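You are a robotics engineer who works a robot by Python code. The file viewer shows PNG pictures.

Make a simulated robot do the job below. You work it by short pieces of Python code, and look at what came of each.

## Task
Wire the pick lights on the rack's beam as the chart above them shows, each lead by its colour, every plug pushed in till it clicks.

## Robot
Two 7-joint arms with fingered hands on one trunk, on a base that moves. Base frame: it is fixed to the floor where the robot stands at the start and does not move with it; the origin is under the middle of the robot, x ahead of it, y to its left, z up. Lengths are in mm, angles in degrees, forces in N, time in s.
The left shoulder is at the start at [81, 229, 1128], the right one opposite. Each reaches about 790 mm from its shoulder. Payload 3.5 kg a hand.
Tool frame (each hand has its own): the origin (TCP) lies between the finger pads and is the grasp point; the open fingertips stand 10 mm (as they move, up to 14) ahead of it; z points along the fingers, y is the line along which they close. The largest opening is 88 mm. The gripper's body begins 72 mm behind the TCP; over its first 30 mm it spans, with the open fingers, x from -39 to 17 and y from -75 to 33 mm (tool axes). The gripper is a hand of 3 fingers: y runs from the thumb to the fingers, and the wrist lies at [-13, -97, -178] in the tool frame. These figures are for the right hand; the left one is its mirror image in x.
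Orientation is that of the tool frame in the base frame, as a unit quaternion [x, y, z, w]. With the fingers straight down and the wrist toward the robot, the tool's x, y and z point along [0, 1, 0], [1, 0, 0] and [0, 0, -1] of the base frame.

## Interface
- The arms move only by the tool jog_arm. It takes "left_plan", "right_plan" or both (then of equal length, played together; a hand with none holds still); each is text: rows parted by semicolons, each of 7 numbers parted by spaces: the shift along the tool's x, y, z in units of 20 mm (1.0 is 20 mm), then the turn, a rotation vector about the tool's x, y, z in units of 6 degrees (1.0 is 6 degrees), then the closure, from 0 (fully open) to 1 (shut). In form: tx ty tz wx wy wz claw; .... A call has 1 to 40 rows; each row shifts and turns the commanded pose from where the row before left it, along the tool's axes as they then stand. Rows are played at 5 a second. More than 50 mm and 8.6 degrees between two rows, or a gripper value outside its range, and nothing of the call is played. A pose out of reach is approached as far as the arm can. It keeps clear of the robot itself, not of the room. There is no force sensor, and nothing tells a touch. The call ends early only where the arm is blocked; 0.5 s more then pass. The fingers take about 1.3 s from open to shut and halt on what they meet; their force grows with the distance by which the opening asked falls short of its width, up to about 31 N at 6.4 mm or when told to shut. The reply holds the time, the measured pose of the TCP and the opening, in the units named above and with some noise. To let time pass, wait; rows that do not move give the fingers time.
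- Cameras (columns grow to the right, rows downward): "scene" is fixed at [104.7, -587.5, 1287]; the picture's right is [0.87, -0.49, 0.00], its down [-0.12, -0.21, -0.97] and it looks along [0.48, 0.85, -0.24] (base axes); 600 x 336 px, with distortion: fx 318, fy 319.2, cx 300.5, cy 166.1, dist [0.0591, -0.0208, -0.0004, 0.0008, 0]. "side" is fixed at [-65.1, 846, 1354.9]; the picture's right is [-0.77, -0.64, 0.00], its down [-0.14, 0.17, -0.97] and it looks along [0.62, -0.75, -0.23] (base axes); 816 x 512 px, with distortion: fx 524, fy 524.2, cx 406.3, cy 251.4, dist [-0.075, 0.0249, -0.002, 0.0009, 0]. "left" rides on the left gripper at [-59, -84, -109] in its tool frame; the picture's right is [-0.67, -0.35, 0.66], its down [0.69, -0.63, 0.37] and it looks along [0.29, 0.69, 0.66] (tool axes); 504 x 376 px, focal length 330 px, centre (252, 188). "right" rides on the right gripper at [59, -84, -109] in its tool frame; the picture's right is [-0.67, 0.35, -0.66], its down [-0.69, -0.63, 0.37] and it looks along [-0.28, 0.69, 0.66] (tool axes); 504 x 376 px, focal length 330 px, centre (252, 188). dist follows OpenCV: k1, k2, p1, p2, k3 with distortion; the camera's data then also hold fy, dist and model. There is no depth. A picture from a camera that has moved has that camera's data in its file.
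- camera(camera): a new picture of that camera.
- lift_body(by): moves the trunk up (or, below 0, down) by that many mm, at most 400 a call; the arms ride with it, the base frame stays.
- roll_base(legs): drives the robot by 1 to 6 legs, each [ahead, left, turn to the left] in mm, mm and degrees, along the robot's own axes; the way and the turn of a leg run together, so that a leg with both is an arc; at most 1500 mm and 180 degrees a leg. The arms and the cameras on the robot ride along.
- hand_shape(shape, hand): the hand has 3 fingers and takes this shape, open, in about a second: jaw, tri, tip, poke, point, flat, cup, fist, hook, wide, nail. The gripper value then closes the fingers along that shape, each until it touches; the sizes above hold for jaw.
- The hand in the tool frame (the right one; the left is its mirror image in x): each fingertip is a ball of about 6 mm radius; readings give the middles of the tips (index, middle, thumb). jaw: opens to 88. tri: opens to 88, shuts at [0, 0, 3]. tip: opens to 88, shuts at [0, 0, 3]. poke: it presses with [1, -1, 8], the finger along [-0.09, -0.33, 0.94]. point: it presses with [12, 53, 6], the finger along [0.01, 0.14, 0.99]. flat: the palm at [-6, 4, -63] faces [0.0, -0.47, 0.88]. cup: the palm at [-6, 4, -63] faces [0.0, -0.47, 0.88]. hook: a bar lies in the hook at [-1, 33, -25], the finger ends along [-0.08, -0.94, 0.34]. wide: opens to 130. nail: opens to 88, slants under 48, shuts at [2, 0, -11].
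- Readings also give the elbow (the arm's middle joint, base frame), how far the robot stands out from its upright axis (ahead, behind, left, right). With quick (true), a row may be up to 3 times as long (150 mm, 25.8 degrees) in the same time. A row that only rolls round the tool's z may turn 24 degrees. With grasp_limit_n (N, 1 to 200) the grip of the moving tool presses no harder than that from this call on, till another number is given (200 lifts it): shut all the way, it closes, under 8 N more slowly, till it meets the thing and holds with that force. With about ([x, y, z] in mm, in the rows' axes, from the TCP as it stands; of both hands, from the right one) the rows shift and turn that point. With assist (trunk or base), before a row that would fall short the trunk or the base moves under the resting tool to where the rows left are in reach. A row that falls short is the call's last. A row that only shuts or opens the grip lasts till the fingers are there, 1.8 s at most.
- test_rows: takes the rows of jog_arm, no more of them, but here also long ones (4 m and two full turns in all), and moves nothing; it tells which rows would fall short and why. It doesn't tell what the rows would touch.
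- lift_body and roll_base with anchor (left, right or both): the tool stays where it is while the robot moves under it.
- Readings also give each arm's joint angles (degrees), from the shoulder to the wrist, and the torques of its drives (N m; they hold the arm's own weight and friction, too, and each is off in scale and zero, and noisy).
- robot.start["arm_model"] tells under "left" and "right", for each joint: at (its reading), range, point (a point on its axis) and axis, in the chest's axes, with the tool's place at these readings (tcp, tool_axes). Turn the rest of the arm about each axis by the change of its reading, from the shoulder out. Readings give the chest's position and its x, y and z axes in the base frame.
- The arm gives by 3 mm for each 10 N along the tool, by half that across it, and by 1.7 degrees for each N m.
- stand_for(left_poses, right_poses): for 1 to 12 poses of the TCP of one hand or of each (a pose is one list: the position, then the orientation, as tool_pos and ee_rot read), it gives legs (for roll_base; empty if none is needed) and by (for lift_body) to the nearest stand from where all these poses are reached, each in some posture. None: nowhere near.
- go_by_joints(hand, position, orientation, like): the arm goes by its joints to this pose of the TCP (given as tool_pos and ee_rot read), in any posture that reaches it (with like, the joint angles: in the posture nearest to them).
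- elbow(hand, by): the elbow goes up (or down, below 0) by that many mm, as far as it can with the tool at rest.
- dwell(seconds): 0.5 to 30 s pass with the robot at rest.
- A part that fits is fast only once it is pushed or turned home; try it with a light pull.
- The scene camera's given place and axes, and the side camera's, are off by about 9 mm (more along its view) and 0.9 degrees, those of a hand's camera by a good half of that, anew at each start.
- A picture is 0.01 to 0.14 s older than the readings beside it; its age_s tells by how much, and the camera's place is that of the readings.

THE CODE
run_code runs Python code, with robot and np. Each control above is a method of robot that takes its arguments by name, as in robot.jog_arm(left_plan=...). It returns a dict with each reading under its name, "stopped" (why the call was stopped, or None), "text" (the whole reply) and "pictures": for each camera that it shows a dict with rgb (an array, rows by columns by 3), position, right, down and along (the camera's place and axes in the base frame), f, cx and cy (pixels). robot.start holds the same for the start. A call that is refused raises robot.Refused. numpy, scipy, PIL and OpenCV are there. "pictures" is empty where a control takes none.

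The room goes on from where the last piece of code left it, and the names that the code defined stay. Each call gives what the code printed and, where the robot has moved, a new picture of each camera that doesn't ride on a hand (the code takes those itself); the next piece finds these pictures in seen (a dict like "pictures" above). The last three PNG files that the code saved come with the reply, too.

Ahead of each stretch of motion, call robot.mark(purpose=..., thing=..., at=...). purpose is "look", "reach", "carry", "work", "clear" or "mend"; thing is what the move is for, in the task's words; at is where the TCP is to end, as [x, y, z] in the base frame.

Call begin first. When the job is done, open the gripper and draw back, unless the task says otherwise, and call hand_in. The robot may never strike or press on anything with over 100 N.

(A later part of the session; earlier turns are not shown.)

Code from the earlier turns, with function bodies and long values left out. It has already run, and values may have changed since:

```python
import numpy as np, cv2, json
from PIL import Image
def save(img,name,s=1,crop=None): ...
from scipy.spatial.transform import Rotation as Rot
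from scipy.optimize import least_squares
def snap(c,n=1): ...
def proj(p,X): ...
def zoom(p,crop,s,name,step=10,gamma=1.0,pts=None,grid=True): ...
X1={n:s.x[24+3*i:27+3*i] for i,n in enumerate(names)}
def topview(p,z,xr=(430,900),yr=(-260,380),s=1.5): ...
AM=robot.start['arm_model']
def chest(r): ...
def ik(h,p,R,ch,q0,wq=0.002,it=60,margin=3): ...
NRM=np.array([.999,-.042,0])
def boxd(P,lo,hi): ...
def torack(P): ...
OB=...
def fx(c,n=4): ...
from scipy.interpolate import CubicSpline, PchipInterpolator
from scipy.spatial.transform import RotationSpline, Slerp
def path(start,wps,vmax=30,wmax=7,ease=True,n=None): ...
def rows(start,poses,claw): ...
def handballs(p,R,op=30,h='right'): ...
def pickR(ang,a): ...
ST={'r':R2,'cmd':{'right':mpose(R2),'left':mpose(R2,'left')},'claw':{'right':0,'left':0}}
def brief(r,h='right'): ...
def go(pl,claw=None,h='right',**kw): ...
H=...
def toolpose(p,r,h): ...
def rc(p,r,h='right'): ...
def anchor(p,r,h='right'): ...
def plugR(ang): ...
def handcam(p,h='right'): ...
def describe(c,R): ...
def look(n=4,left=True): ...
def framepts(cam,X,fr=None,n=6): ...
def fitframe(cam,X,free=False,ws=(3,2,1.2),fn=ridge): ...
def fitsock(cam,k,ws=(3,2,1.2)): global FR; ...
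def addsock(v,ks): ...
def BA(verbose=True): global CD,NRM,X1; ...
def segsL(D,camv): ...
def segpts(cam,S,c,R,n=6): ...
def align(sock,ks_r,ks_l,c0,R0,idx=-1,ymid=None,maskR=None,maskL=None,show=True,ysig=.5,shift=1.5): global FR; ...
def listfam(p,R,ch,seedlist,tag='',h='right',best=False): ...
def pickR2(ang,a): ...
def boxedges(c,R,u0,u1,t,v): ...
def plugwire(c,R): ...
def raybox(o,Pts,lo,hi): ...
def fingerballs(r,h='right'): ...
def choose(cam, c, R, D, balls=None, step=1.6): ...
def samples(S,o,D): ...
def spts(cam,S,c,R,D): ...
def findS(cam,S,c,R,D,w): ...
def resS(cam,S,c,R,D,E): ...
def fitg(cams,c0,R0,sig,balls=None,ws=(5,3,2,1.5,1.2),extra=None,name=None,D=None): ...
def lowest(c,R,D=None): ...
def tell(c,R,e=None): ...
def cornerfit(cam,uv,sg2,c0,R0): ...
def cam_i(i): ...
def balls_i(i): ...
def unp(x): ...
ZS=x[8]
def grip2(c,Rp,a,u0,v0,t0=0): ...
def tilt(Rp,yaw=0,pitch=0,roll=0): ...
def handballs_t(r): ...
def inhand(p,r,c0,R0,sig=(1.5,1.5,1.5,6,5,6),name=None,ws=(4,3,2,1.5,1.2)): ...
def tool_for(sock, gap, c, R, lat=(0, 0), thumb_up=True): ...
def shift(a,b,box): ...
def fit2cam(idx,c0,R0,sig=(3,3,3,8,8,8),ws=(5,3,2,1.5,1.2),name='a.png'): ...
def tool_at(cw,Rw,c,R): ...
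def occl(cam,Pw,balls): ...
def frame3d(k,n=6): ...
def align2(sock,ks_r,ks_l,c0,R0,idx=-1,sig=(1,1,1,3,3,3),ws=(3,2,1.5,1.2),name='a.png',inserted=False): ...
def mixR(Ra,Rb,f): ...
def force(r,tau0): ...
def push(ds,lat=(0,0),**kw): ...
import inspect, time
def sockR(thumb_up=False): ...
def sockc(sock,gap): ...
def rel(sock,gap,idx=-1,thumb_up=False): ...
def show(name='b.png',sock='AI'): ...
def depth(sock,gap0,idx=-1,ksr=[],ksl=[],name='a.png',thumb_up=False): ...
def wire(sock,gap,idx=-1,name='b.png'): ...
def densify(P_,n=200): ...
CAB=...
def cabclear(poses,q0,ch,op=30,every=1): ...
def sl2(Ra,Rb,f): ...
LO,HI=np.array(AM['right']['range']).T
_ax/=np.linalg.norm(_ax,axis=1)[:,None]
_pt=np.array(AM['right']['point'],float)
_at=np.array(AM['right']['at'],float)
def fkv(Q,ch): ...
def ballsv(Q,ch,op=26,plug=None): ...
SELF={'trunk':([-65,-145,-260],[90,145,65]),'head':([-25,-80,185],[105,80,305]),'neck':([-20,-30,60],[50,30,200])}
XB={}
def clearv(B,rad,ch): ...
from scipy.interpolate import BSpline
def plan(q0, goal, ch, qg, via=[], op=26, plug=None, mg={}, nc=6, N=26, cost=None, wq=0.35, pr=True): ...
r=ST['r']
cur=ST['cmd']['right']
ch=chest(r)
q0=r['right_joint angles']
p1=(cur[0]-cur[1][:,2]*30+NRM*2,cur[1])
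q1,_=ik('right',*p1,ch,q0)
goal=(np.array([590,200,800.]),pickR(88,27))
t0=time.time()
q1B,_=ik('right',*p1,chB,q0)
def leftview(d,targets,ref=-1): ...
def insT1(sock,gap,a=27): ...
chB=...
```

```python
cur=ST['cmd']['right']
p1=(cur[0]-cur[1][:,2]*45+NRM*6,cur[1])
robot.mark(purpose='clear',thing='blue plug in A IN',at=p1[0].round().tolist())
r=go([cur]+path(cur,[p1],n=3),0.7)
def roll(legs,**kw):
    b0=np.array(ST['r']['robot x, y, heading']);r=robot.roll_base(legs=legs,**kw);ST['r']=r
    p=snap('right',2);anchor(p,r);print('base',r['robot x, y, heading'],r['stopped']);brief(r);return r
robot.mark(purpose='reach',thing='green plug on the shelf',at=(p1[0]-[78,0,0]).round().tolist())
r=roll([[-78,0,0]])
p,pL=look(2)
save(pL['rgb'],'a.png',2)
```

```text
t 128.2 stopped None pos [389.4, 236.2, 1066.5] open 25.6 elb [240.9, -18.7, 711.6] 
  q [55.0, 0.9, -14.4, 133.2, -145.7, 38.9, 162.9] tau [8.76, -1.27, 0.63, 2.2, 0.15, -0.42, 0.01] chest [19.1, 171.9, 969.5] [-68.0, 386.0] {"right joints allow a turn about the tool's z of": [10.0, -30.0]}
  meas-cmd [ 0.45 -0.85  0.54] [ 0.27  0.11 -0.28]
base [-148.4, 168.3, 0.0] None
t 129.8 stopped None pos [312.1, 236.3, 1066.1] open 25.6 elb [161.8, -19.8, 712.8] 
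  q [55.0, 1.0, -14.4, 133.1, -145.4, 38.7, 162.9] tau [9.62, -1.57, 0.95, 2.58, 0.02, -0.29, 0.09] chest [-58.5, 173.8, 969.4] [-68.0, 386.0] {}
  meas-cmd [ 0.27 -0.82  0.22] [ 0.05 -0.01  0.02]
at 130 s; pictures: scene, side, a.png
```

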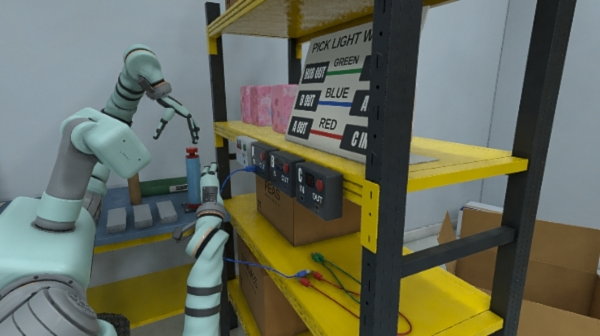

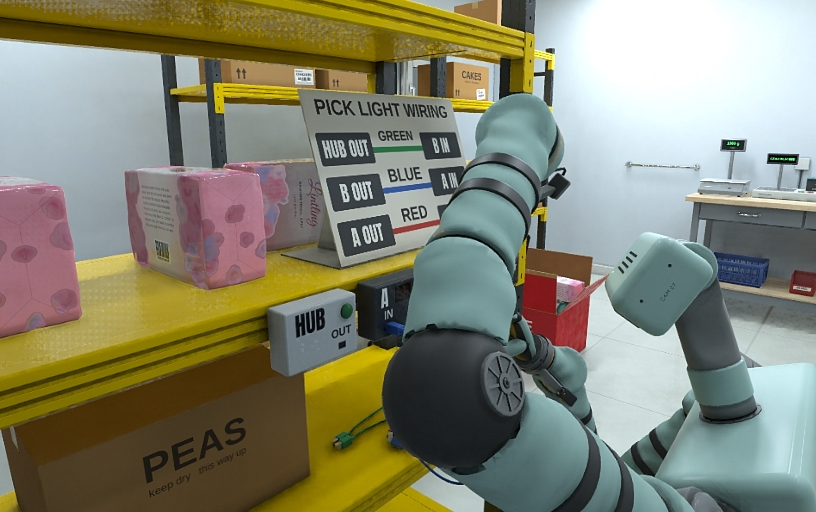

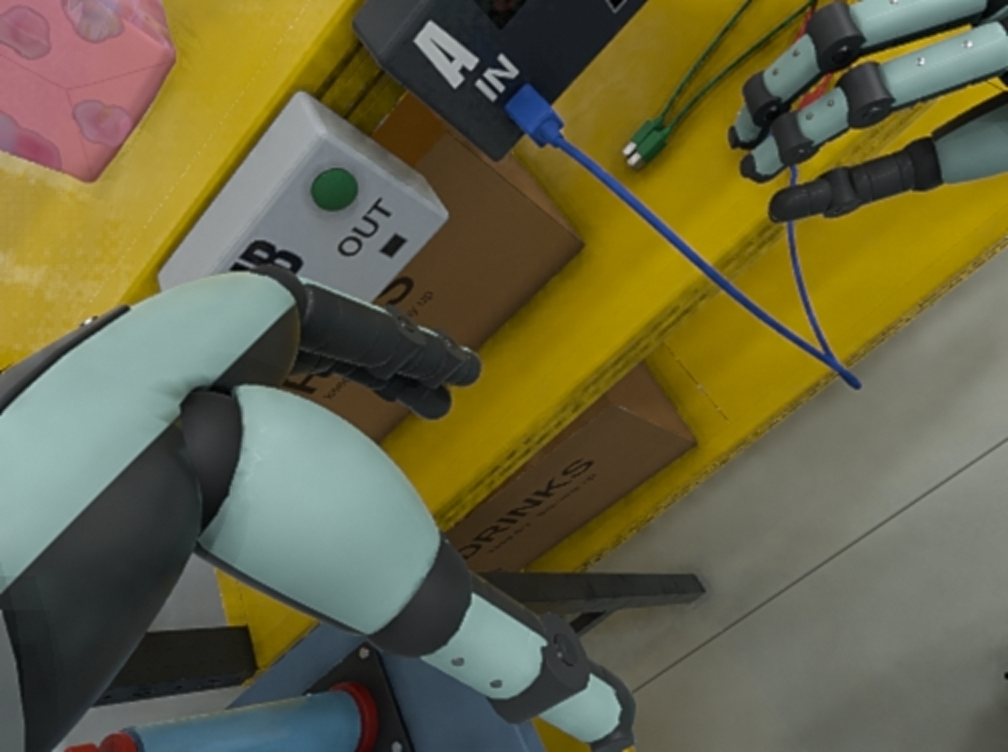

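```python
r=ST['r'];cur=ST['cmd']['right'];ch=chest(r);q0=r['right_joint angles']
goal=(np.array([592,203,805.]),pickR(88,27))
Q,PL=plan(q0,goal,ch,[105,35,-75,70,-130,55,-115],via=[[65,30,-20,125,-90,50,70],[90,50,-55,115,-85,60,-20]],mg={'units':50,'lower':35,'blue':35,'post':60})
def resample(PL,vmax=35,wmax=8,rollmax=20):
    P_=np.array([p for p,R in PL]);Rs=Rot.from_matrix([R for p,R in PL]);t=np.linspace(0,1,len(PL));cs=CubicSpline(t,P_);rs=RotationSpline(t,Rs)
    tt=np.linspace(0,1,400);pp=cs(tt);rr=rs(tt)
    ds=np.maximum(np.linalg.norm(np.diff(pp,axis=0),axis=1)/vmax,np.degrees((rr[:-1].inv()*rr[1:]).magnitude())/wmax);L=np.r_[0,np.cumsum(ds+1e-9)]
    N=int(np.ceil(L[-1]+1.3));w=np.ones(N);w[0]=.55;w[-1]=.35;w[-2]=.8;u=np.cumsum(w)/w.sum()*L[-1];ti=np.interp(u,L,tt)
    return [(cs(x),rs(x).as_matrix()) for x in ti]
def fixends(PL,cur,goal):
    n=len(PL);out=[];d0=cur[0]-PL[0][0];d1=goal[0]-PL[-1][0];w0=Rot.from_matrix(cur[1]@PL[0][1].T).as_rotvec();w1=Rot.from_matrix(goal[1]@PL[-1][1].T).as_rotvec()
    for i,(p,R) in enumerate(PL):
        f=i/(n-1);out.append((p+d0*(1-f)+d1*f,Rot.from_rotvec(w0*(1-f)+w1*f).as_matrix()@R))
    return out
pl=resample(fixends(PL,cur,goal),wmax=8.3);print(len(pl))
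print(robot.test_rows(right_plan=rows(cur,pl[:40],.7))['text'])
```

```text
0 [ 309.  237. 1068.] z [0.42 0.91 0.  ] y [-0. -0.  1.] [  55.    1.  -14.  133. -145.   39.  163.] elb [164. -20. 711.] [('blue', 52), ('trunk', 109)]
2 [ 327.  231. 1050.] z [0.42 0.91 0.02] y [-0.32  0.13  0.94] [  55.    0.   -7.  125. -114.   48.  114.] elb [166. -19. 713.] [('blue', 39), ('units', 97)]
4 [ 345.  226. 1028.] z [0.39 0.92 0.08] y [-0.62  0.2   0.76] [ 58.   2.  -2. 115. -96.  62.  75.] elb [181. -29. 722.] [('blue', 40), ('units', 73)]
6 [ 363.  223. 1004.] z [0.33 0.93 0.17] y [-0.86  0.22  0.46] [ 62.   6.  -1. 104. -89.  79.  41.] elb [203. -44. 739.] [('blue', 35), ('units', 59)]
8 [382. 222. 977.] z [0.23 0.94 0.23] y [-0.97  0.21  0.1 ] [ 67.  11.  -3.  92. -90.  95.  10.] elb [227. -60. 763.] [('blue', 46), ('units', 58)]
10 [402. 221. 949.] z [0.11 0.96 0.26] y [-0.95  0.18 -0.27] [ 73.  17.  -7.  82. -96. 108. -19.] elb [249. -75. 792.] [('units', 59), ('blue', 64)]
12 [423. 220. 922.] z [-0.02  0.97  0.23] y [-0.79  0.13 -0.6 ] [  78.   21.  -13.   73. -104.  116.  -47.] elb [267. -85. 822.] [('units', 53), ('blue', 89)]
14 [446. 218. 895.] z [-0.16  0.98  0.15] y [-0.51  0.05 -0.86] [  83.   24.  -19.   67. -113.  119.  -73.] elb [279. -90. 849.] [('units', 51), ('blue', 73)]
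16 [473. 214. 868.] z [-0.28  0.96  0.01] y [-0.15 -0.03 -0.99] [  88.   26.  -25.   61. -120.  117.  -94.] elb [287. -89. 871.] [('units', 50), ('blue', 56)]
18 [502. 211. 844.] z [-0.35  0.92 -0.17] y [ 0.23 -0.09 -0.97] [  90.   26.  -29.   58. -126.  110. -111.] elb [292. -84. 884.] [('units', 50), ('lower', 53)]
20 [532. 208. 825.] z [-0.36  0.85 -0.38] y [ 0.58 -0.11 -0.81] [  92.   26.  -31.   57. -131.  100. -124.] elb [294. -80. 889.] [('lower', 44), ('units', 50)]
22 [561. 206. 813.] z [-0.29  0.75 -0.59] y [ 0.84 -0.09 -0.53] [  91.   26.  -33.   59. -137.   88. -134.] elb [293. -80. 887.] [('lower', 35), ('units', 50)]
24 [584. 204. 806.] z [-0.11  0.58 -0.8 ] y [ 0.98 -0.06 -0.18] [  92.   26.  -39.   64. -147.   79. -139.] elb [293. -82. 887.] [('lower', 34), ('units', 44)]
cost 3975 len 398 turn 281 [  93.   27.  -44.   67. -154.   76. -138.] {'units': 43, 'lower': 34, 'blue': 35}
36
every row is in reach
right fingertips at the last pose, as now bent (base frame): [[611.0, 208.0, 805.0], [611.0, 195.0, 799.0], [572.0, 205.0, 803.0]]
at 130 s; pictures: scene, side
```

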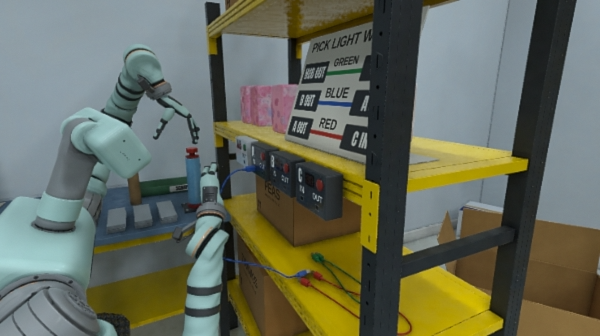

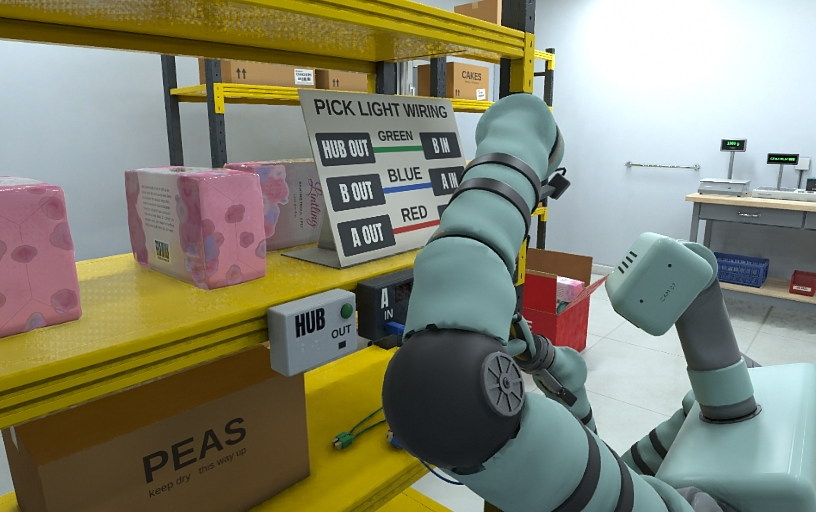

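```python
robot.mark(purpose='reach',thing='green plug on the shelf',at=goal[0].round().tolist())
def follow(poses,q,ch):
    Q=[]
    for p,R in poses: q,e=ik('right',p,R,ch,q,margin=0);Q.append(q)
    Q=np.array(Q);p,R,B,rad,pts=ballsv(Q,ch);d=clearv(B,rad,ch);return Q,{k:round(v.min()) for k,v in d.items()},pts[:,3]
r=go(pl[:14],0.7)
Qf,d,el=follow(pl[14:],r['right_joint angles'],chest(r));print(d,el[::4].round(),Qf[-1].round())
if r['stopped'] is None and min(d['units'],d['post'],d['upper'])>25:
    r=go(pl[14:],0.7)
    p,pL=look(4);save(p['rgb'],'a.png',2)
```

```text
t 133.0 stopped None pos [406.4, 220.0, 943.8] open 25.4 elb [257.7, -123.6, 825.6] 
  q [76.7, 28.8, -22.7, 80.8, -76.0, 95.8, -24.7] tau [14.48, 3.54, 3.71, 3.46, 0.45, -0.09, 0.04] chest [-58.0, 173.5, 969.4] [-68.0, 386.0] {"right joints allow a turn about the tool's z of": [260.0, -130.0]}
  meas-cmd [-0.52 -0.92  0.21] [0.19 0.01 0.41]
{'units': 43, 'upper': 72, 'lower': 34, 'post': 85, 'peas': 102, 'chart': 117, 'top': 457, 'trunk': 163, 'head': 212, 'neck': 267, 'blue': 52} [[ 269. -123.  837.]
 [ 286. -121.  881.]
 [ 295. -111.  909.]
 [ 299. -101.  921.]
 [ 299. -101.  922.]
 [ 301. -100.  935.]] [ 101.   34.  -63.   68. -138.   65. -127.]
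t 137.6 stopped None pos [592.1, 203.5, 806.1] open 25.4 elb [300.8, -101.2, 936.1] 
  q [101.1, 34.3, -62.5, 68.9, -139.0, 65.2, -125.9] tau [16.53, 3.61, 5.33, 1.08, -0.14, -0.31, 0.06] chest [-58.0, 172.3, 969.1] [-68.0, 386.0] {"right joints allow a turn about the tool's z of": [60.0, -30.0]}
  meas-cmd [0.1 0.5 1.1] [ 0.09 -0.06 -0.18]
at 138 s; pictures: scene, side, a.png
```

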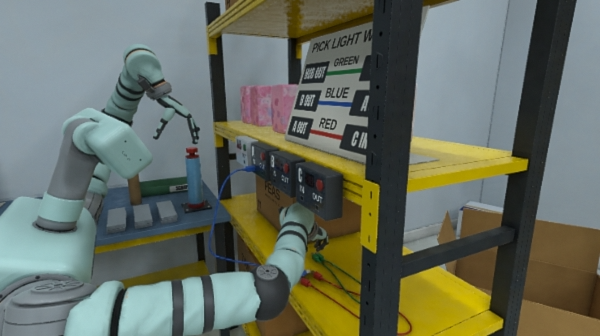

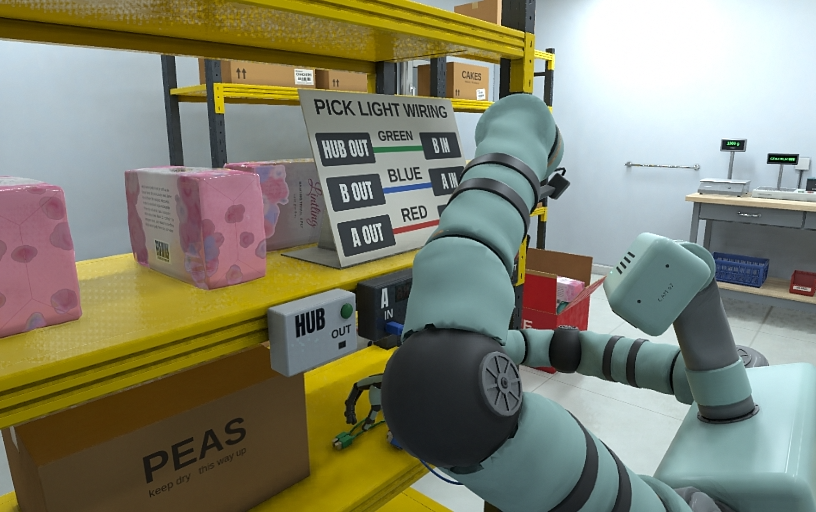

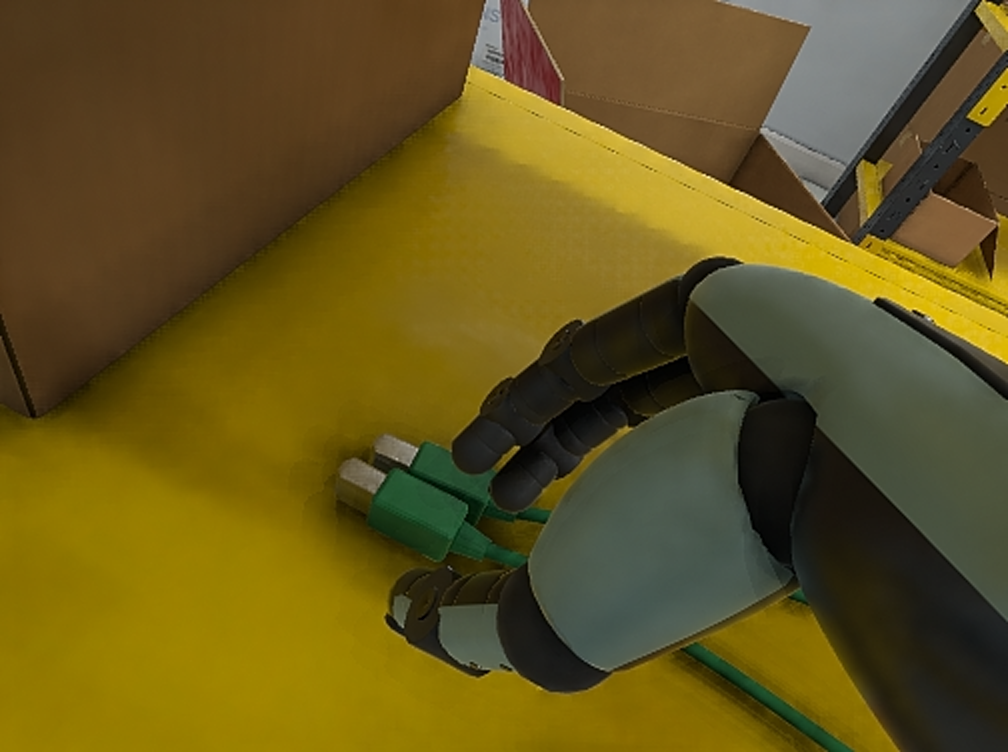

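```python
p,r,pL=H[-1];cam=rc(p,r);Sd=fx('side',4);S=fx('scene',4);camL=rc(pL,r,'left')
zoom(p,(155,200,285,300),8,'b.png',step=10,gamma=.7)
B=balls_i(-1)
cg1,Rg1,e=fitg([cam],np.array([614.5,216.5,761.2]),plugR(88),np.array([5,5,.7,8,2,2]),balls=B,name='a.png',extra=lambda c,R:[(lowest(c,R)-ZS)/.3]);tell(cg1,Rg1,e)
Image.fromarray(topview(cam,769,(560,700),(130,270),6)).save('c.png')
```

```text
c [615.35 217.4  761.37] yaw 88.2 pitch 0.5 roll -0.8 low 753.5 0.213572758441765
at 138 s; pictures: b.png, a.png, c.png
```

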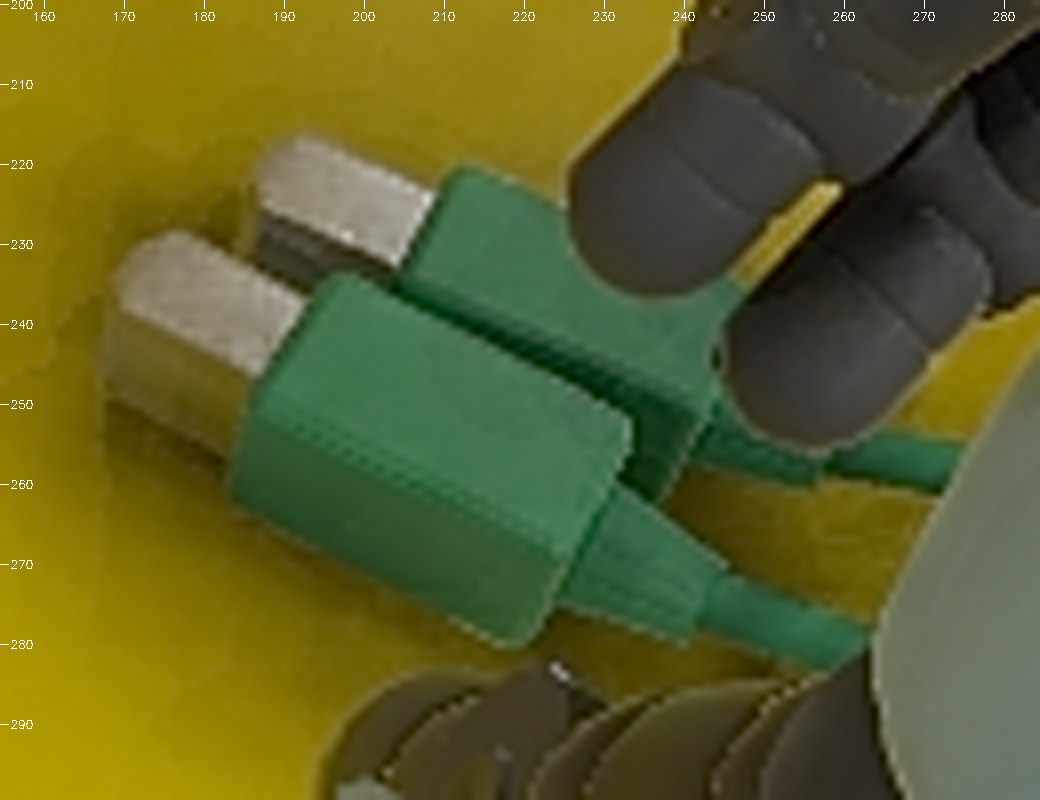

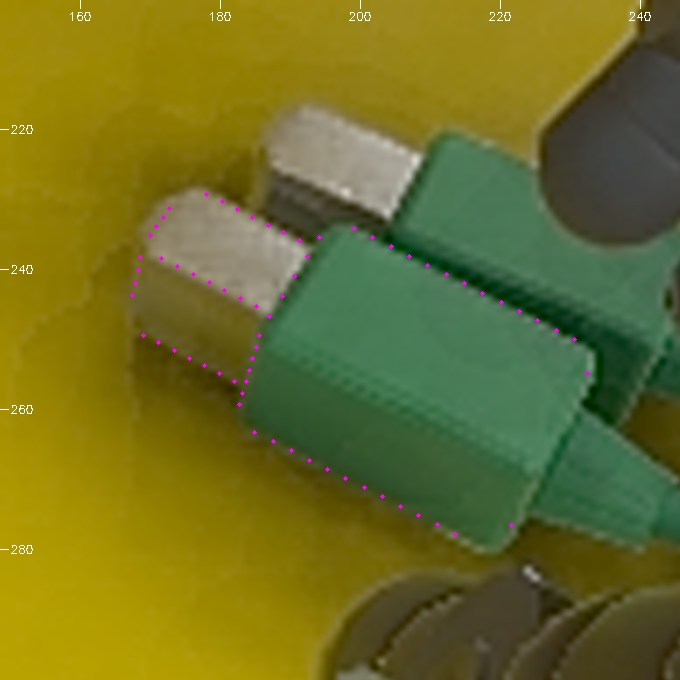

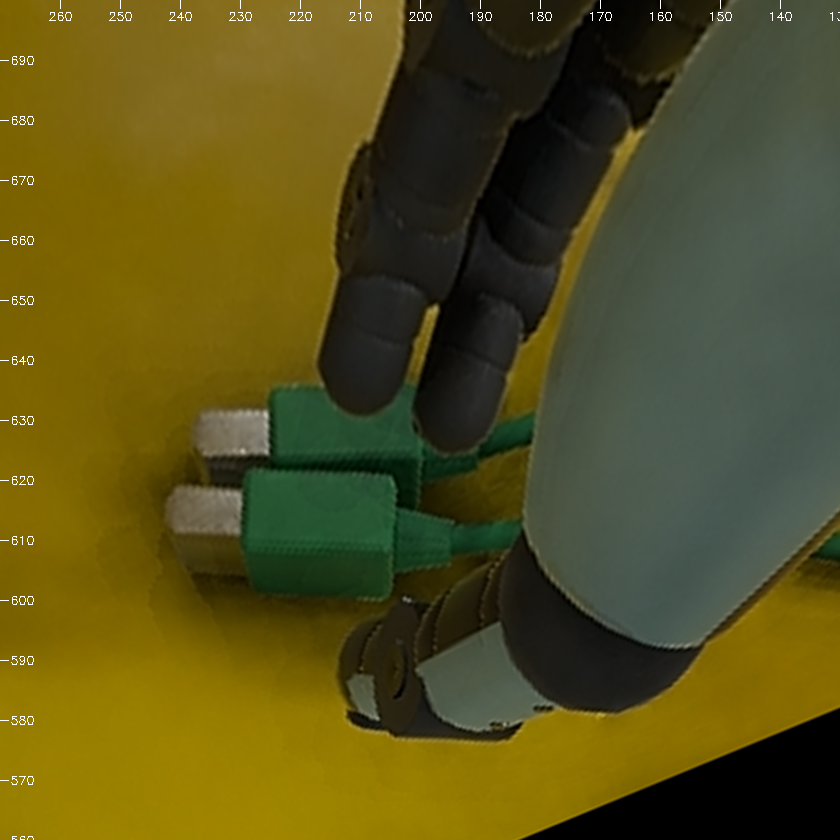

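```python
r=ST['r'];print(r['right_fingertips'],toolpose(p,r,'right')[0],ST['cmd']['right'][0])
cur=ST['cmd']['right'];Rg=pickR(88.2,27);mid_=np.array([-9.1,18.2,3.0])
def atmid(x,y,z): return (np.array([x,y,z])-Rg@mid_,Rg)
robot.mark(purpose='work',thing='far green plug, slid aside to free the near one',at=atmid(656,209,772.4)[0].round().tolist())
pl=path(cur,[atmid(625,209.5,786),atmid(627.5,209.5,777)],vmax=16)+[atmid(627.5,209.5,772.4)]+[atmid(627.5+d,209.5-d*.02,772.4) for d in (1,6,13,20,26,28.5)]
def RpT1(yaw):
    n=np.array([np.cos(np.radians(yaw)),np.sin(np.radians(yaw)),0]);return np.array([n,np.cross([0,0,1],n),[0,0,1]]).T
gp=grip2(cg1,RpT1(88.2),27,-3.7,2.3)
hov=(gp[0]+[0,0,21],gp[1])
pl+= [atmid(656,209,779)]+path(atmid(656,209,779),[hov],n=2)
for a,b in pl: print(a.round(1),end=' ')
print();print(((np.array([[5,9,3.2],[-9,9,3],[0,-11,2.4]])@gp[1].T+gp[0]-cg1)@RpT1(88.2)).round(1))
r=go(pl,0.7)
p,pL=look(3);cam=rc(p,r)
zoom(p,(150,170,310,330),6,'a.png',step=10,gamma=.7)
Image.fromarray(topview(cam,769,(560,700),(130,270),6)).save('c.png')
```

```text
[[4.9, 19.9, 3.3], [-8.9, 18.7, 2.8], [0.3, -20.1, 3.1]] [591.81 203.61 805.91] [592. 203. 805.]
[596.5 208.1 803.4] [604.3 215.6 797.1] [608.6 216.8 788.2] [609.5 216.8 783.8] [609.5 216.8 779.2] [610.5 216.8 779.2] [615.5 216.7 779.2] [622.5 216.6 779.2] [629.5 216.4 779.2] [635.5 216.3 779.2] [638.  216.2 779.2] [638.  216.3 785.8] [626.6 215.  786.6] [615.2 213.7 787.3] 
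[[  2.2  -9.    4.4]
 [-10.4  -9.   -1.8]
 [ -2.6  11.    2.8]]
t 140.9 stopped None pos [617.2, 214.4, 788.9] open 25.9 elb [300.8, -69.9, 932.5] 
  q [102.0, 28.2, -62.9, 56.5, -134.9, 60.0, -131.3] tau [17.36, 3.36, 5.1, 0.98, -0.04, -0.35, 0.0] chest [-58.0, 172.3, 969.1] [-68.0, 386.0] {"right joints allow a turn about the tool's z of": [40.0, -20.0]}
  meas-cmd [1.96 0.69 1.55] [-0.09 -0.19  0.17]
at 141 s; pictures: scene, side, a.png, c.png
```

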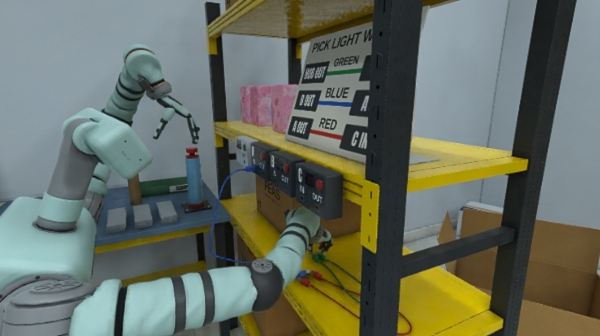

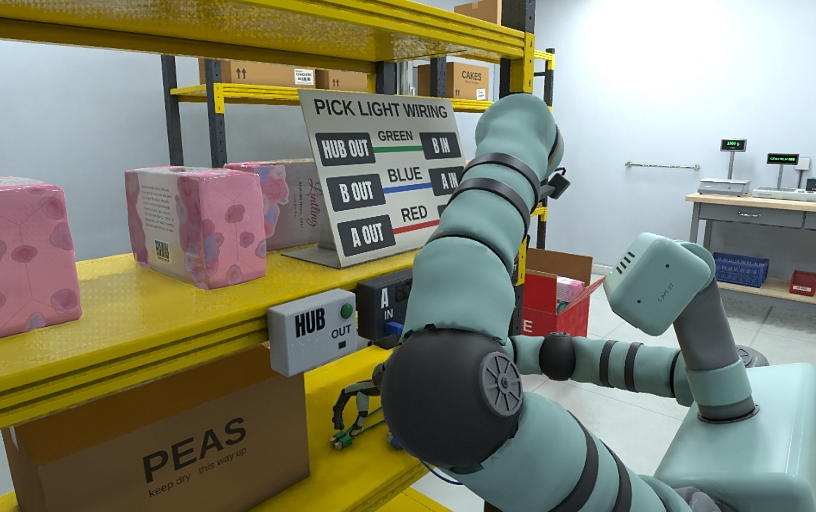

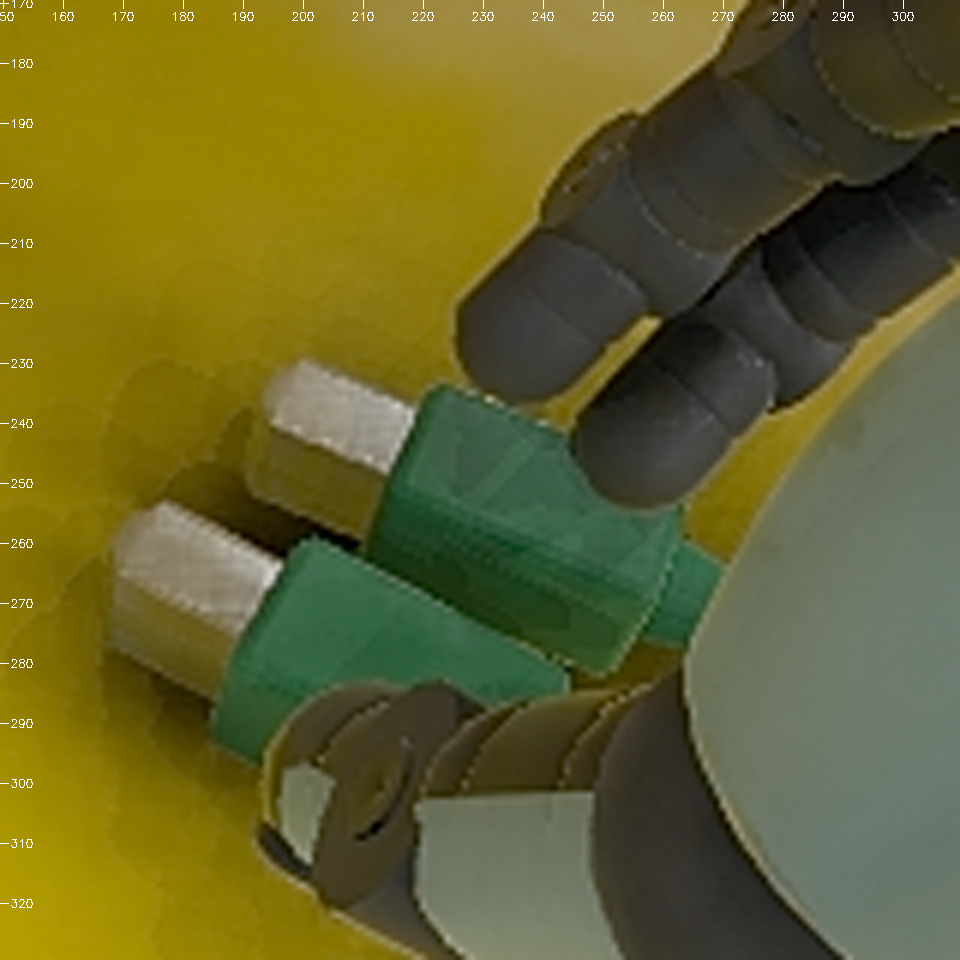

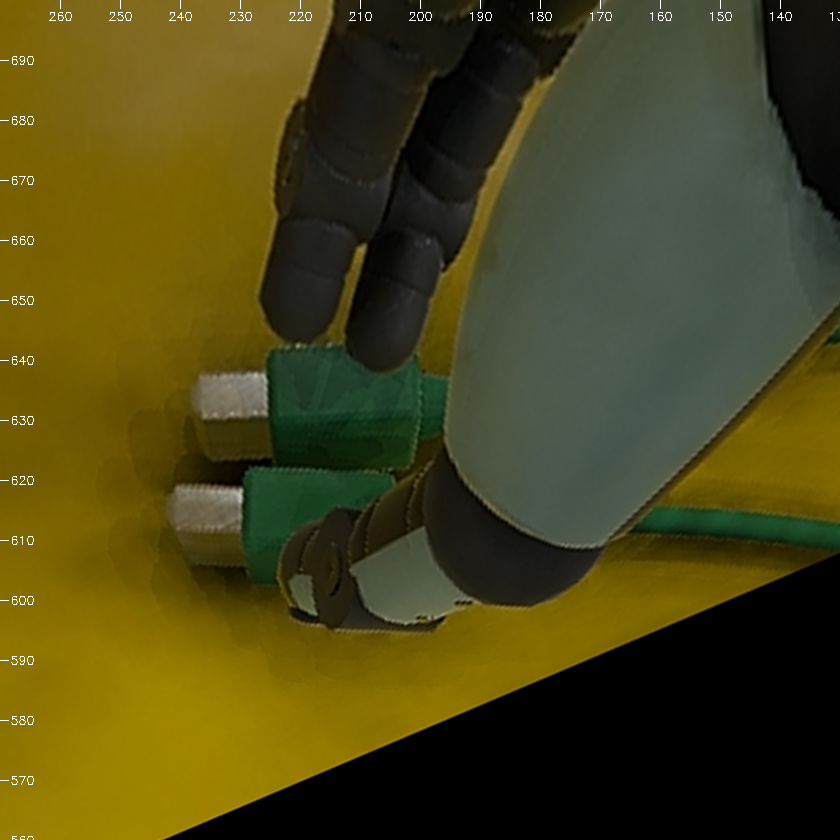

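```python
B=balls_i(-1)
cg1,Rg1,e=fitg([cam],cg1,Rg1,np.array([3,3,.7,5,2,2]),balls=B,extra=lambda c,R:[(lowest(c,R)-ZS)/.3],ws=(3,2,1.5,1.2));tell(cg1,Rg1,e)
cg2,Rg2,e=fitg([cam],np.array([636.3,212.7,761.3]),plugR(90),np.array([3,3,.7,5,2,2]),balls=B,extra=lambda c,R:[(lowest(c,R)-ZS)/.3],ws=(3,2,1.5,1.2));tell(cg2,Rg2,e)
print(toolpose(p,r,'right')[0],ST['cmd']['right'][0])
cur=ST['cmd']['right'];mid_=np.array([-9.1,25.6,3.0])
xg=(cg1[0]+cg2[0])/2-.8
robot.mark(purpose='work',thing='far green plug, slid aside to free the near one',at=atmid(xg+23,209,770.6)[0].round().tolist())
pl=[atmid(xg+4,208.5,779),atmid(xg,209,775.5),atmid(xg,209,770.6)]+[atmid(xg+d,209,770.6) for d in (1,6,13,20,24)]+[atmid(xg+18,208.5,772),atmid(xg+14,208,773)]
r=go(pl,0.55)
p,pL=look(3);cam=rc(p,r)
zoom(p,(150,170,310,330),6,'a.png',step=10,gamma=.7)
Image.fromarray(topview(cam,769,(560,700),(130,270),6)).save('c.png')
```

```text
c [615.59 217.24 761.39] yaw 88.2 pitch 0.2 roll -1.9 low 753.4 0.17347863647013778
  c [636.63 212.98 761.33] yaw 93.6 pitch -0.5 roll 1.1 low 753.4 0.34027493413823645
[616.64 214.12 788.4 ] [615.24 213.71 787.35]
t 143.1 stopped None pos [614.4, 216.1, 781.9] open 39.2 elb [301.0, -71.3, 934.1] 
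  q [101.6, 28.2, -63.8, 57.2, -135.1, 59.1, -130.0] tau [16.55, 3.19, 5.12, 0.91, -0.03, -0.34, 0.0] chest [-58.2, 172.2, 969.2] [-68.0, 386.0] {"right joints allow a turn about the tool's z of": [40.0, -20.0]}
  meas-cmd [0.47 0.55 2.1 ] [-0.11 -0.21  0.25]
at 143 s; pictures: scene, side, a.png, c.png
```

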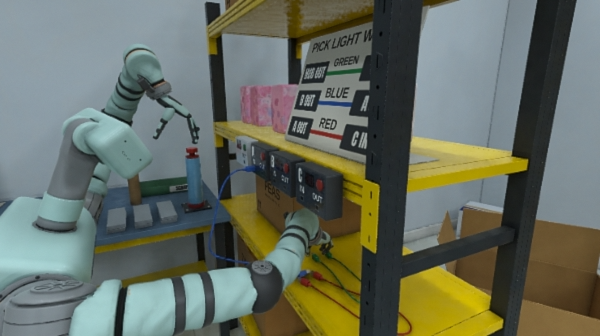

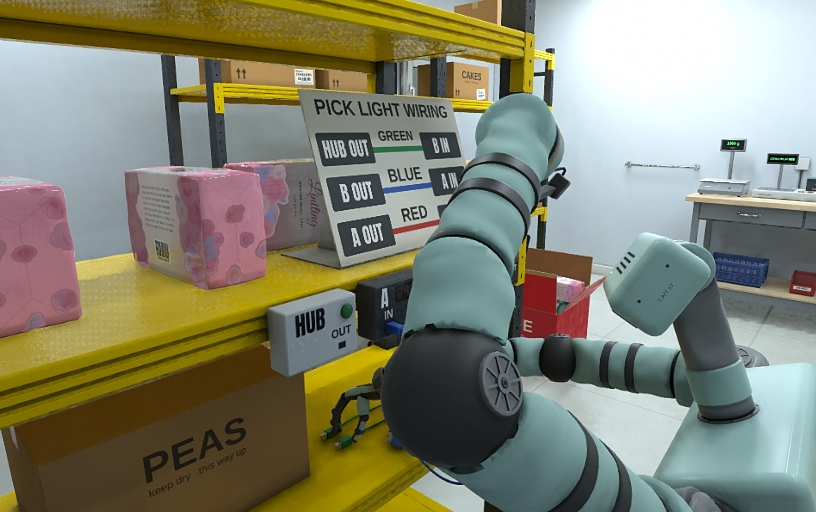

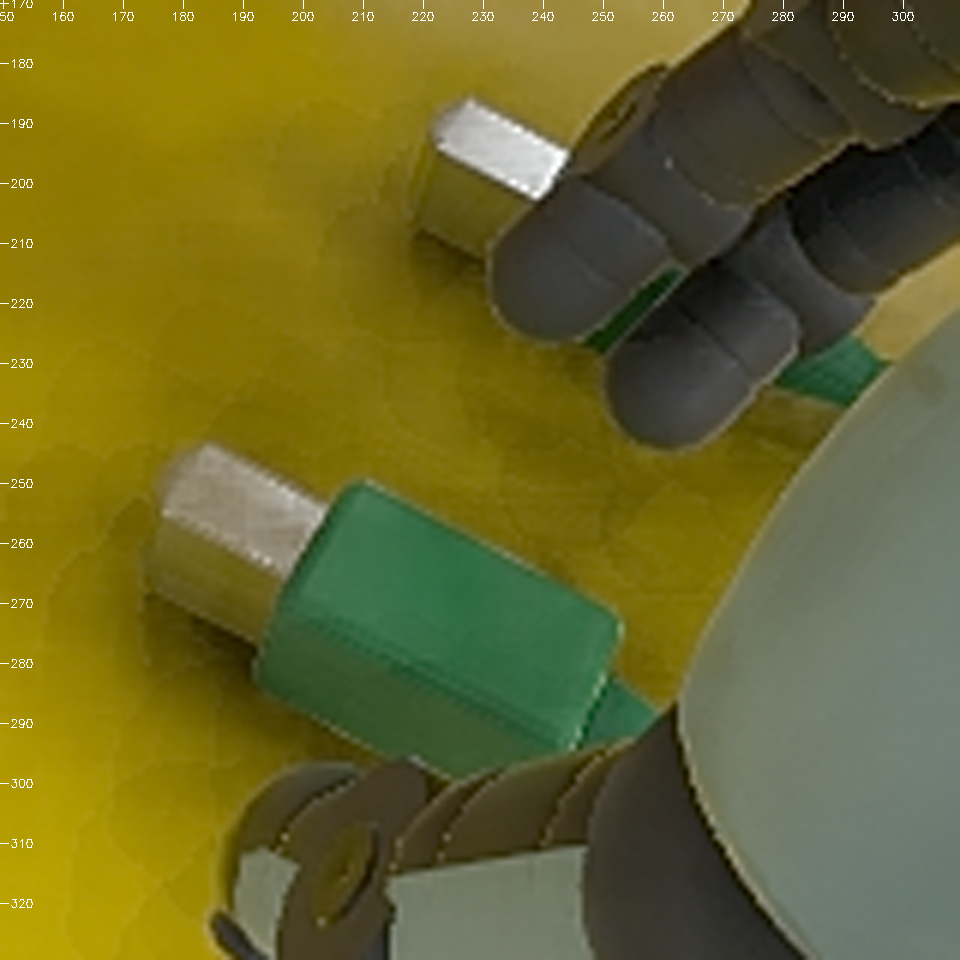

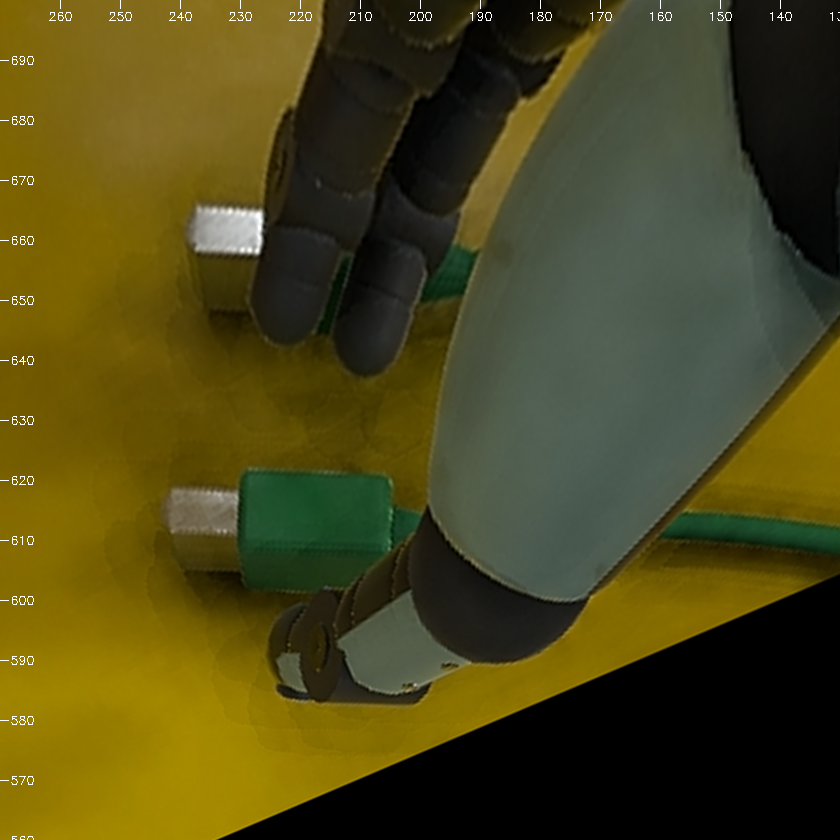

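```python
B=balls_i(-1)
cg1,Rg1,e=fitg([cam],cg1,Rg1,np.array([3,3,.7,5,2,2]),balls=B,extra=lambda c,R:[(lowest(c,R)-ZS)/.3],ws=(3,2,1.5,1.2));tell(cg1,Rg1,e)
tp=toolpose(p,r,'right');cur=ST['cmd']['right'];off=tp[0]-cur[0];print(tp[0],off)
yaw=np.degrees(np.arctan2(Rg1[1,0],Rg1[0,0]))
gp=grip2(cg1,RpT1(yaw),27,-3.7,2.1);print(gp[0])
tg=(gp[0]-np.array([.6,.5,1.3]),gp[1])
robot.mark(purpose='reach',thing='green plug',at=gp[0].round().tolist())
pl=[(cur[0]*(1-f)+tg[0]*f,tg[1]) for f in (.4,.8,1)]
r=go(pl,[.62,.68,.7])
p,pL=look(3);cam=rc(p,r)
def report(c,R,r,p):
    tp=toolpose(p,r,'right');ft=np.array(r['right_fingertips'])@tp[1].T+tp[0];print('  tips',((ft-c)@R).round(1).tolist())
c_,R_,e=fitg([cam],cg1,Rg1,np.array([2,2,1,3,2,2]),balls=balls_i(-1),ws=(3,2,1.5,1.2),name='a.png');tell(c_,R_,e);report(c_,R_,r,p);report(cg1,Rg1,r,p)
```

```text
c [615.09 217.87 761.26] yaw 87.8 pitch -0.2 roll -0.5 low 753.4 0.18317153001465042
[613.52 216.43 781.91] [-0.41  0.89  2.1 ]
[614.95 214.17 766.04]
t 144.2 stopped None pos [612.6, 214.8, 768.1] open 25.6 elb [295.9, -72.0, 922.2] 
  q [99.4, 27.4, -62.3, 56.7, -137.5, 58.8, -129.8] tau [16.19, 3.44, 4.69, 1.06, -0.09, -0.4, 0.05] chest [-58.2, 172.3, 969.6] [-68.0, 386.0] {"right joints allow a turn about the tool's z of": [40.0, -20.0]}
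  meas-cmd [-1.75  1.13  3.36] [-0.09 -0.08  0.1 ]
  c [613.85 217.62 762.38] yaw 88.4 pitch 0.8 roll -1.0 low 754.4 0.21324469810695046
  tips [[1.5, 14.7, 5.0], [-10.5, 16.9, -1.7], [-1.9, -15.0, 3.8]]
  tips [[1.3, 13.5, 6.0], [-10.6, 15.7, -0.9], [-2.5, -16.1, 5.0]]
at 144 s; pictures: scene, side, a.png
```

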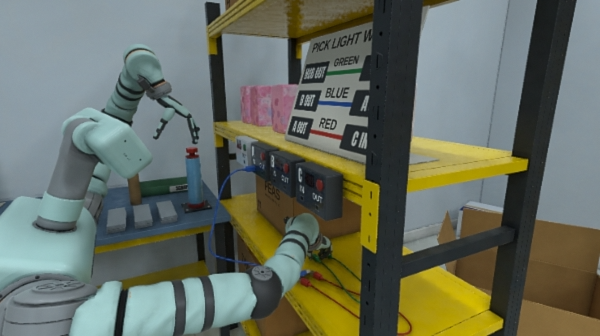

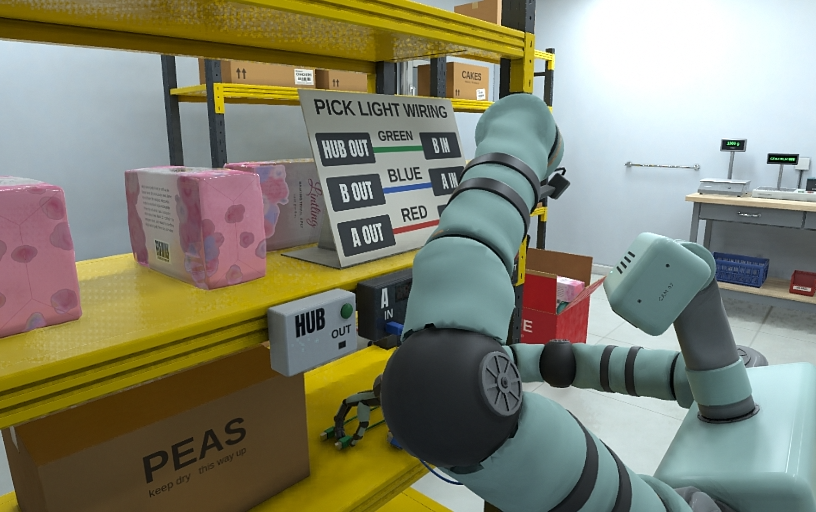

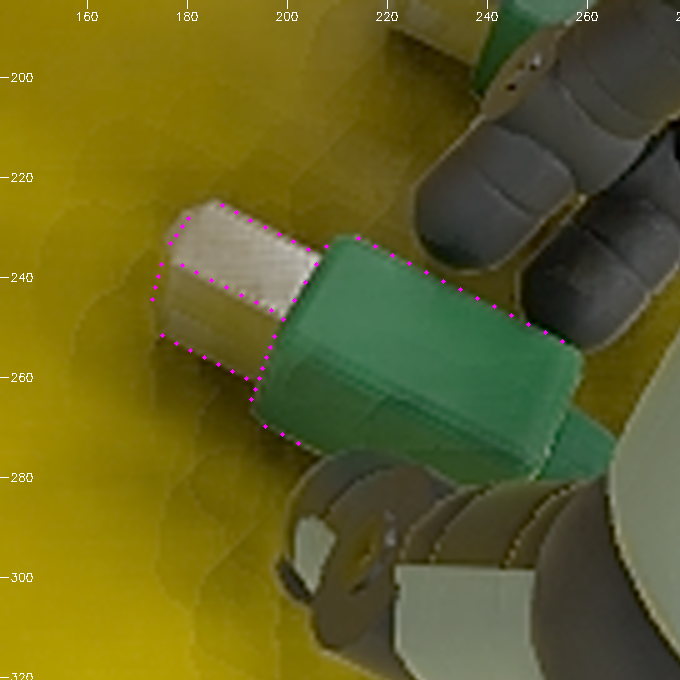

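```python
print(r['right_fingertips'],toolpose(p,r,'right')[0],ST['cmd']['right'][0])
pts=proj(handcam(p),np.array(r['right_fingertips']));pts0=proj(handcam(p),np.array(H[-3][1]['right_fingertips']))
Image.fromarray(np.hstack([zoom(p,(160,180,300,330),5,None,step=20,gamma=.6,pts=pts),zoom(H[-3][0],(160,180,300,330),5,None,step=20,gamma=.6,pts=pts0)])).save('a.png');print(H[-3][1]['right_fingertips'])
Sd=fx('side',6);zoom(Sd,(305,385,385,460),12,'b.png',gamma=.7)
```

```text
[[4.4, 15.7, 2.2], [-9.3, 17.8, 3.0], [0.8, -14.0, 1.2]] [612.85 214.28 767.13] [614.35 213.67 764.74]
[[4.9, 19.9, 3.3], [-8.9, 18.7, 2.8], [0.3, -20.1, 3.1]]
at 144 s; pictures: a.png, b.png
```

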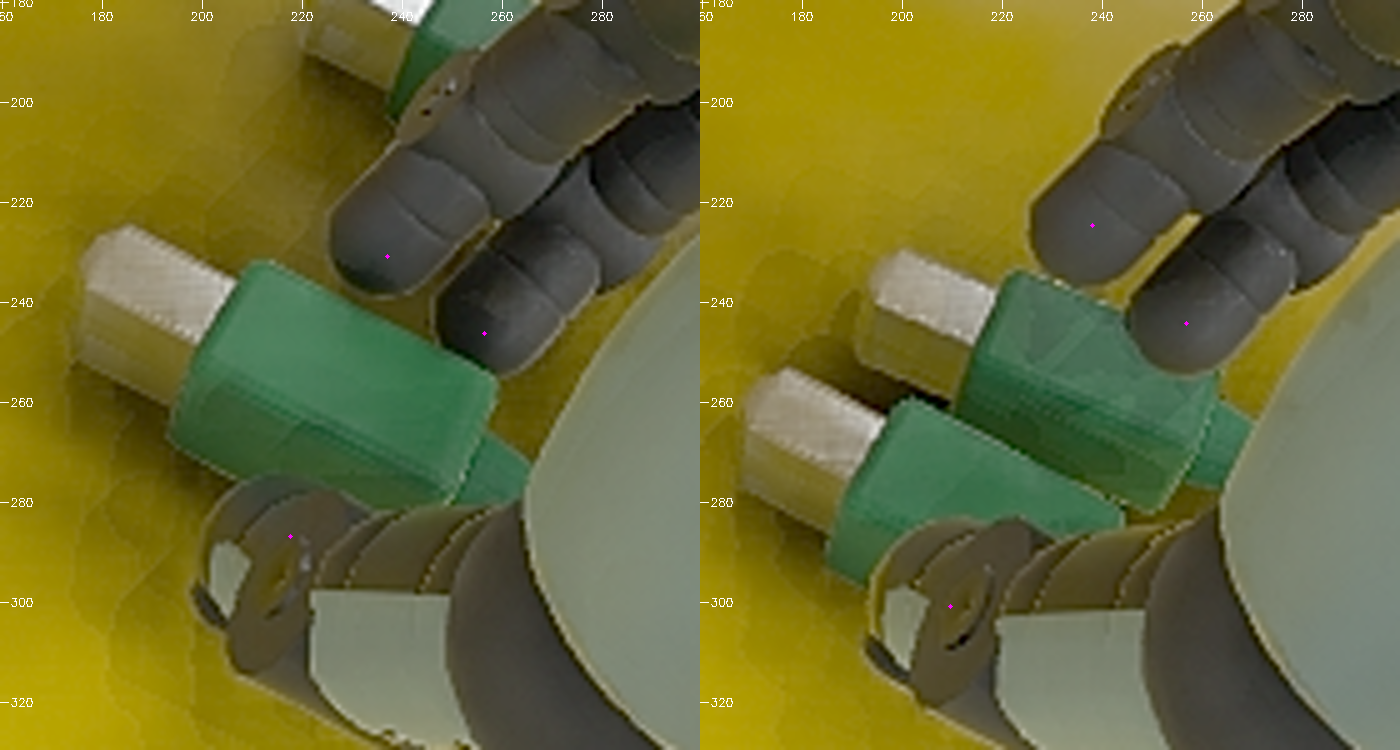

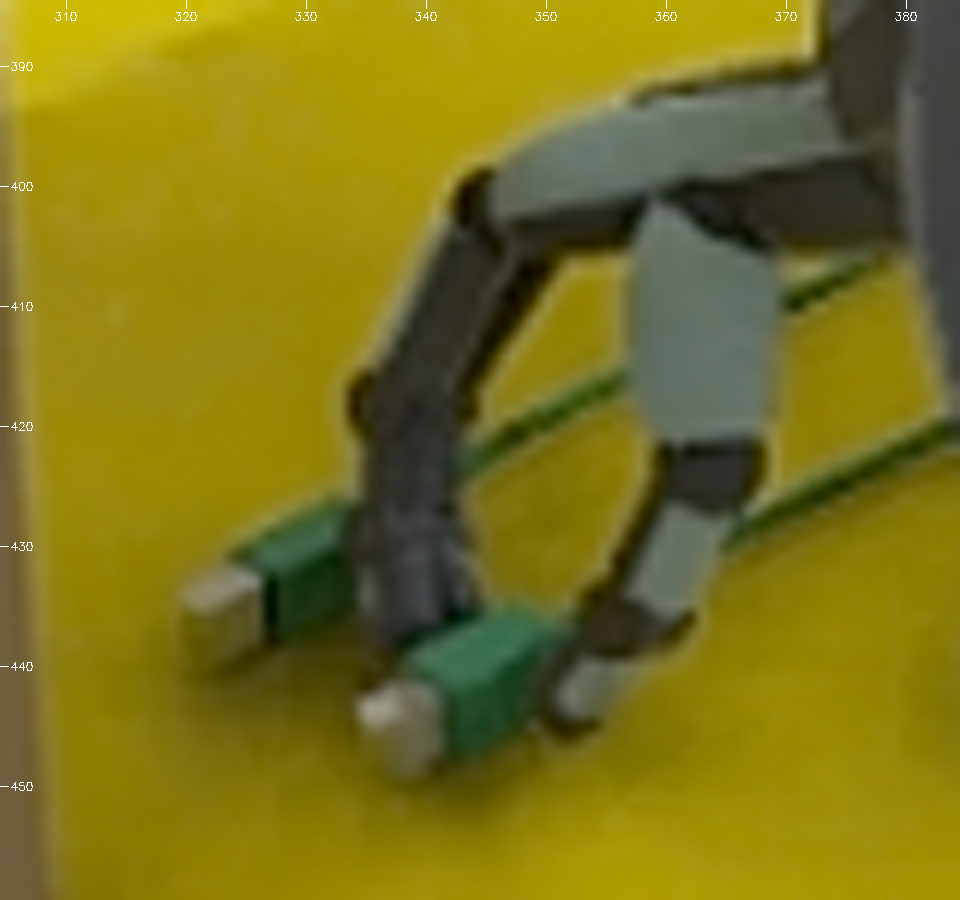

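```python
cur=ST['cmd']['right'];t1=(cur[0]+[1.3,0,0],cur[1])
robot.mark(purpose='reach',thing='green plug',at=gp[0].round().tolist())
r=go([t1,t1],[.7,1],grasp_limit_n=15)
p,_=look(1,False)
tp=toolpose(p,r,'right');c0=np.array([1.2,-1.1,6.5]);R0=gp[1].T@RpT1(yaw)
print(gp[1].T@(cg1-gp[0]));c0=gp[1].T@(cg1-gp[0])+[0,-1.1,0]
ch1,Rh1=inhand(p,r,c0,R0,name='a.png')
print(r['right_fingertips'])
```

```text
t 145.9 stopped None pos [617.4, 212.8, 766.0] open 9.6 elb [298.7, -67.9, 917.2] 
  q [99.5, 27.1, -62.2, 55.9, -137.1, 58.5, -130.3] tau [15.4, 3.35, 4.08, 1.27, -0.02, -0.19, 0.02] chest [-58.3, 172.4, 969.5] [-68.0, 386.0] {"right joints allow a turn about the tool's z of": [40.0, -20.0]}
  meas-cmd [ 1.75 -0.87  1.26] [-0.11 -0.1   0.18]
[ 1.13 -0.    5.93]
  in hand c [ 0.61 -0.15  7.16] lean 25.1 yaw -5.3 roll 2.0 tips [[2.1, -9.8, 5.2], [-11.2, -10.5, 0.1], [-1.7, 11.0, 4.4]] 0.32
[[5.4, 9.6, 4.1], [-8.7, 11.3, 3.1], [0.2, -10.8, 1.7]]
at 146 s; pictures: scene, side, a.png
```

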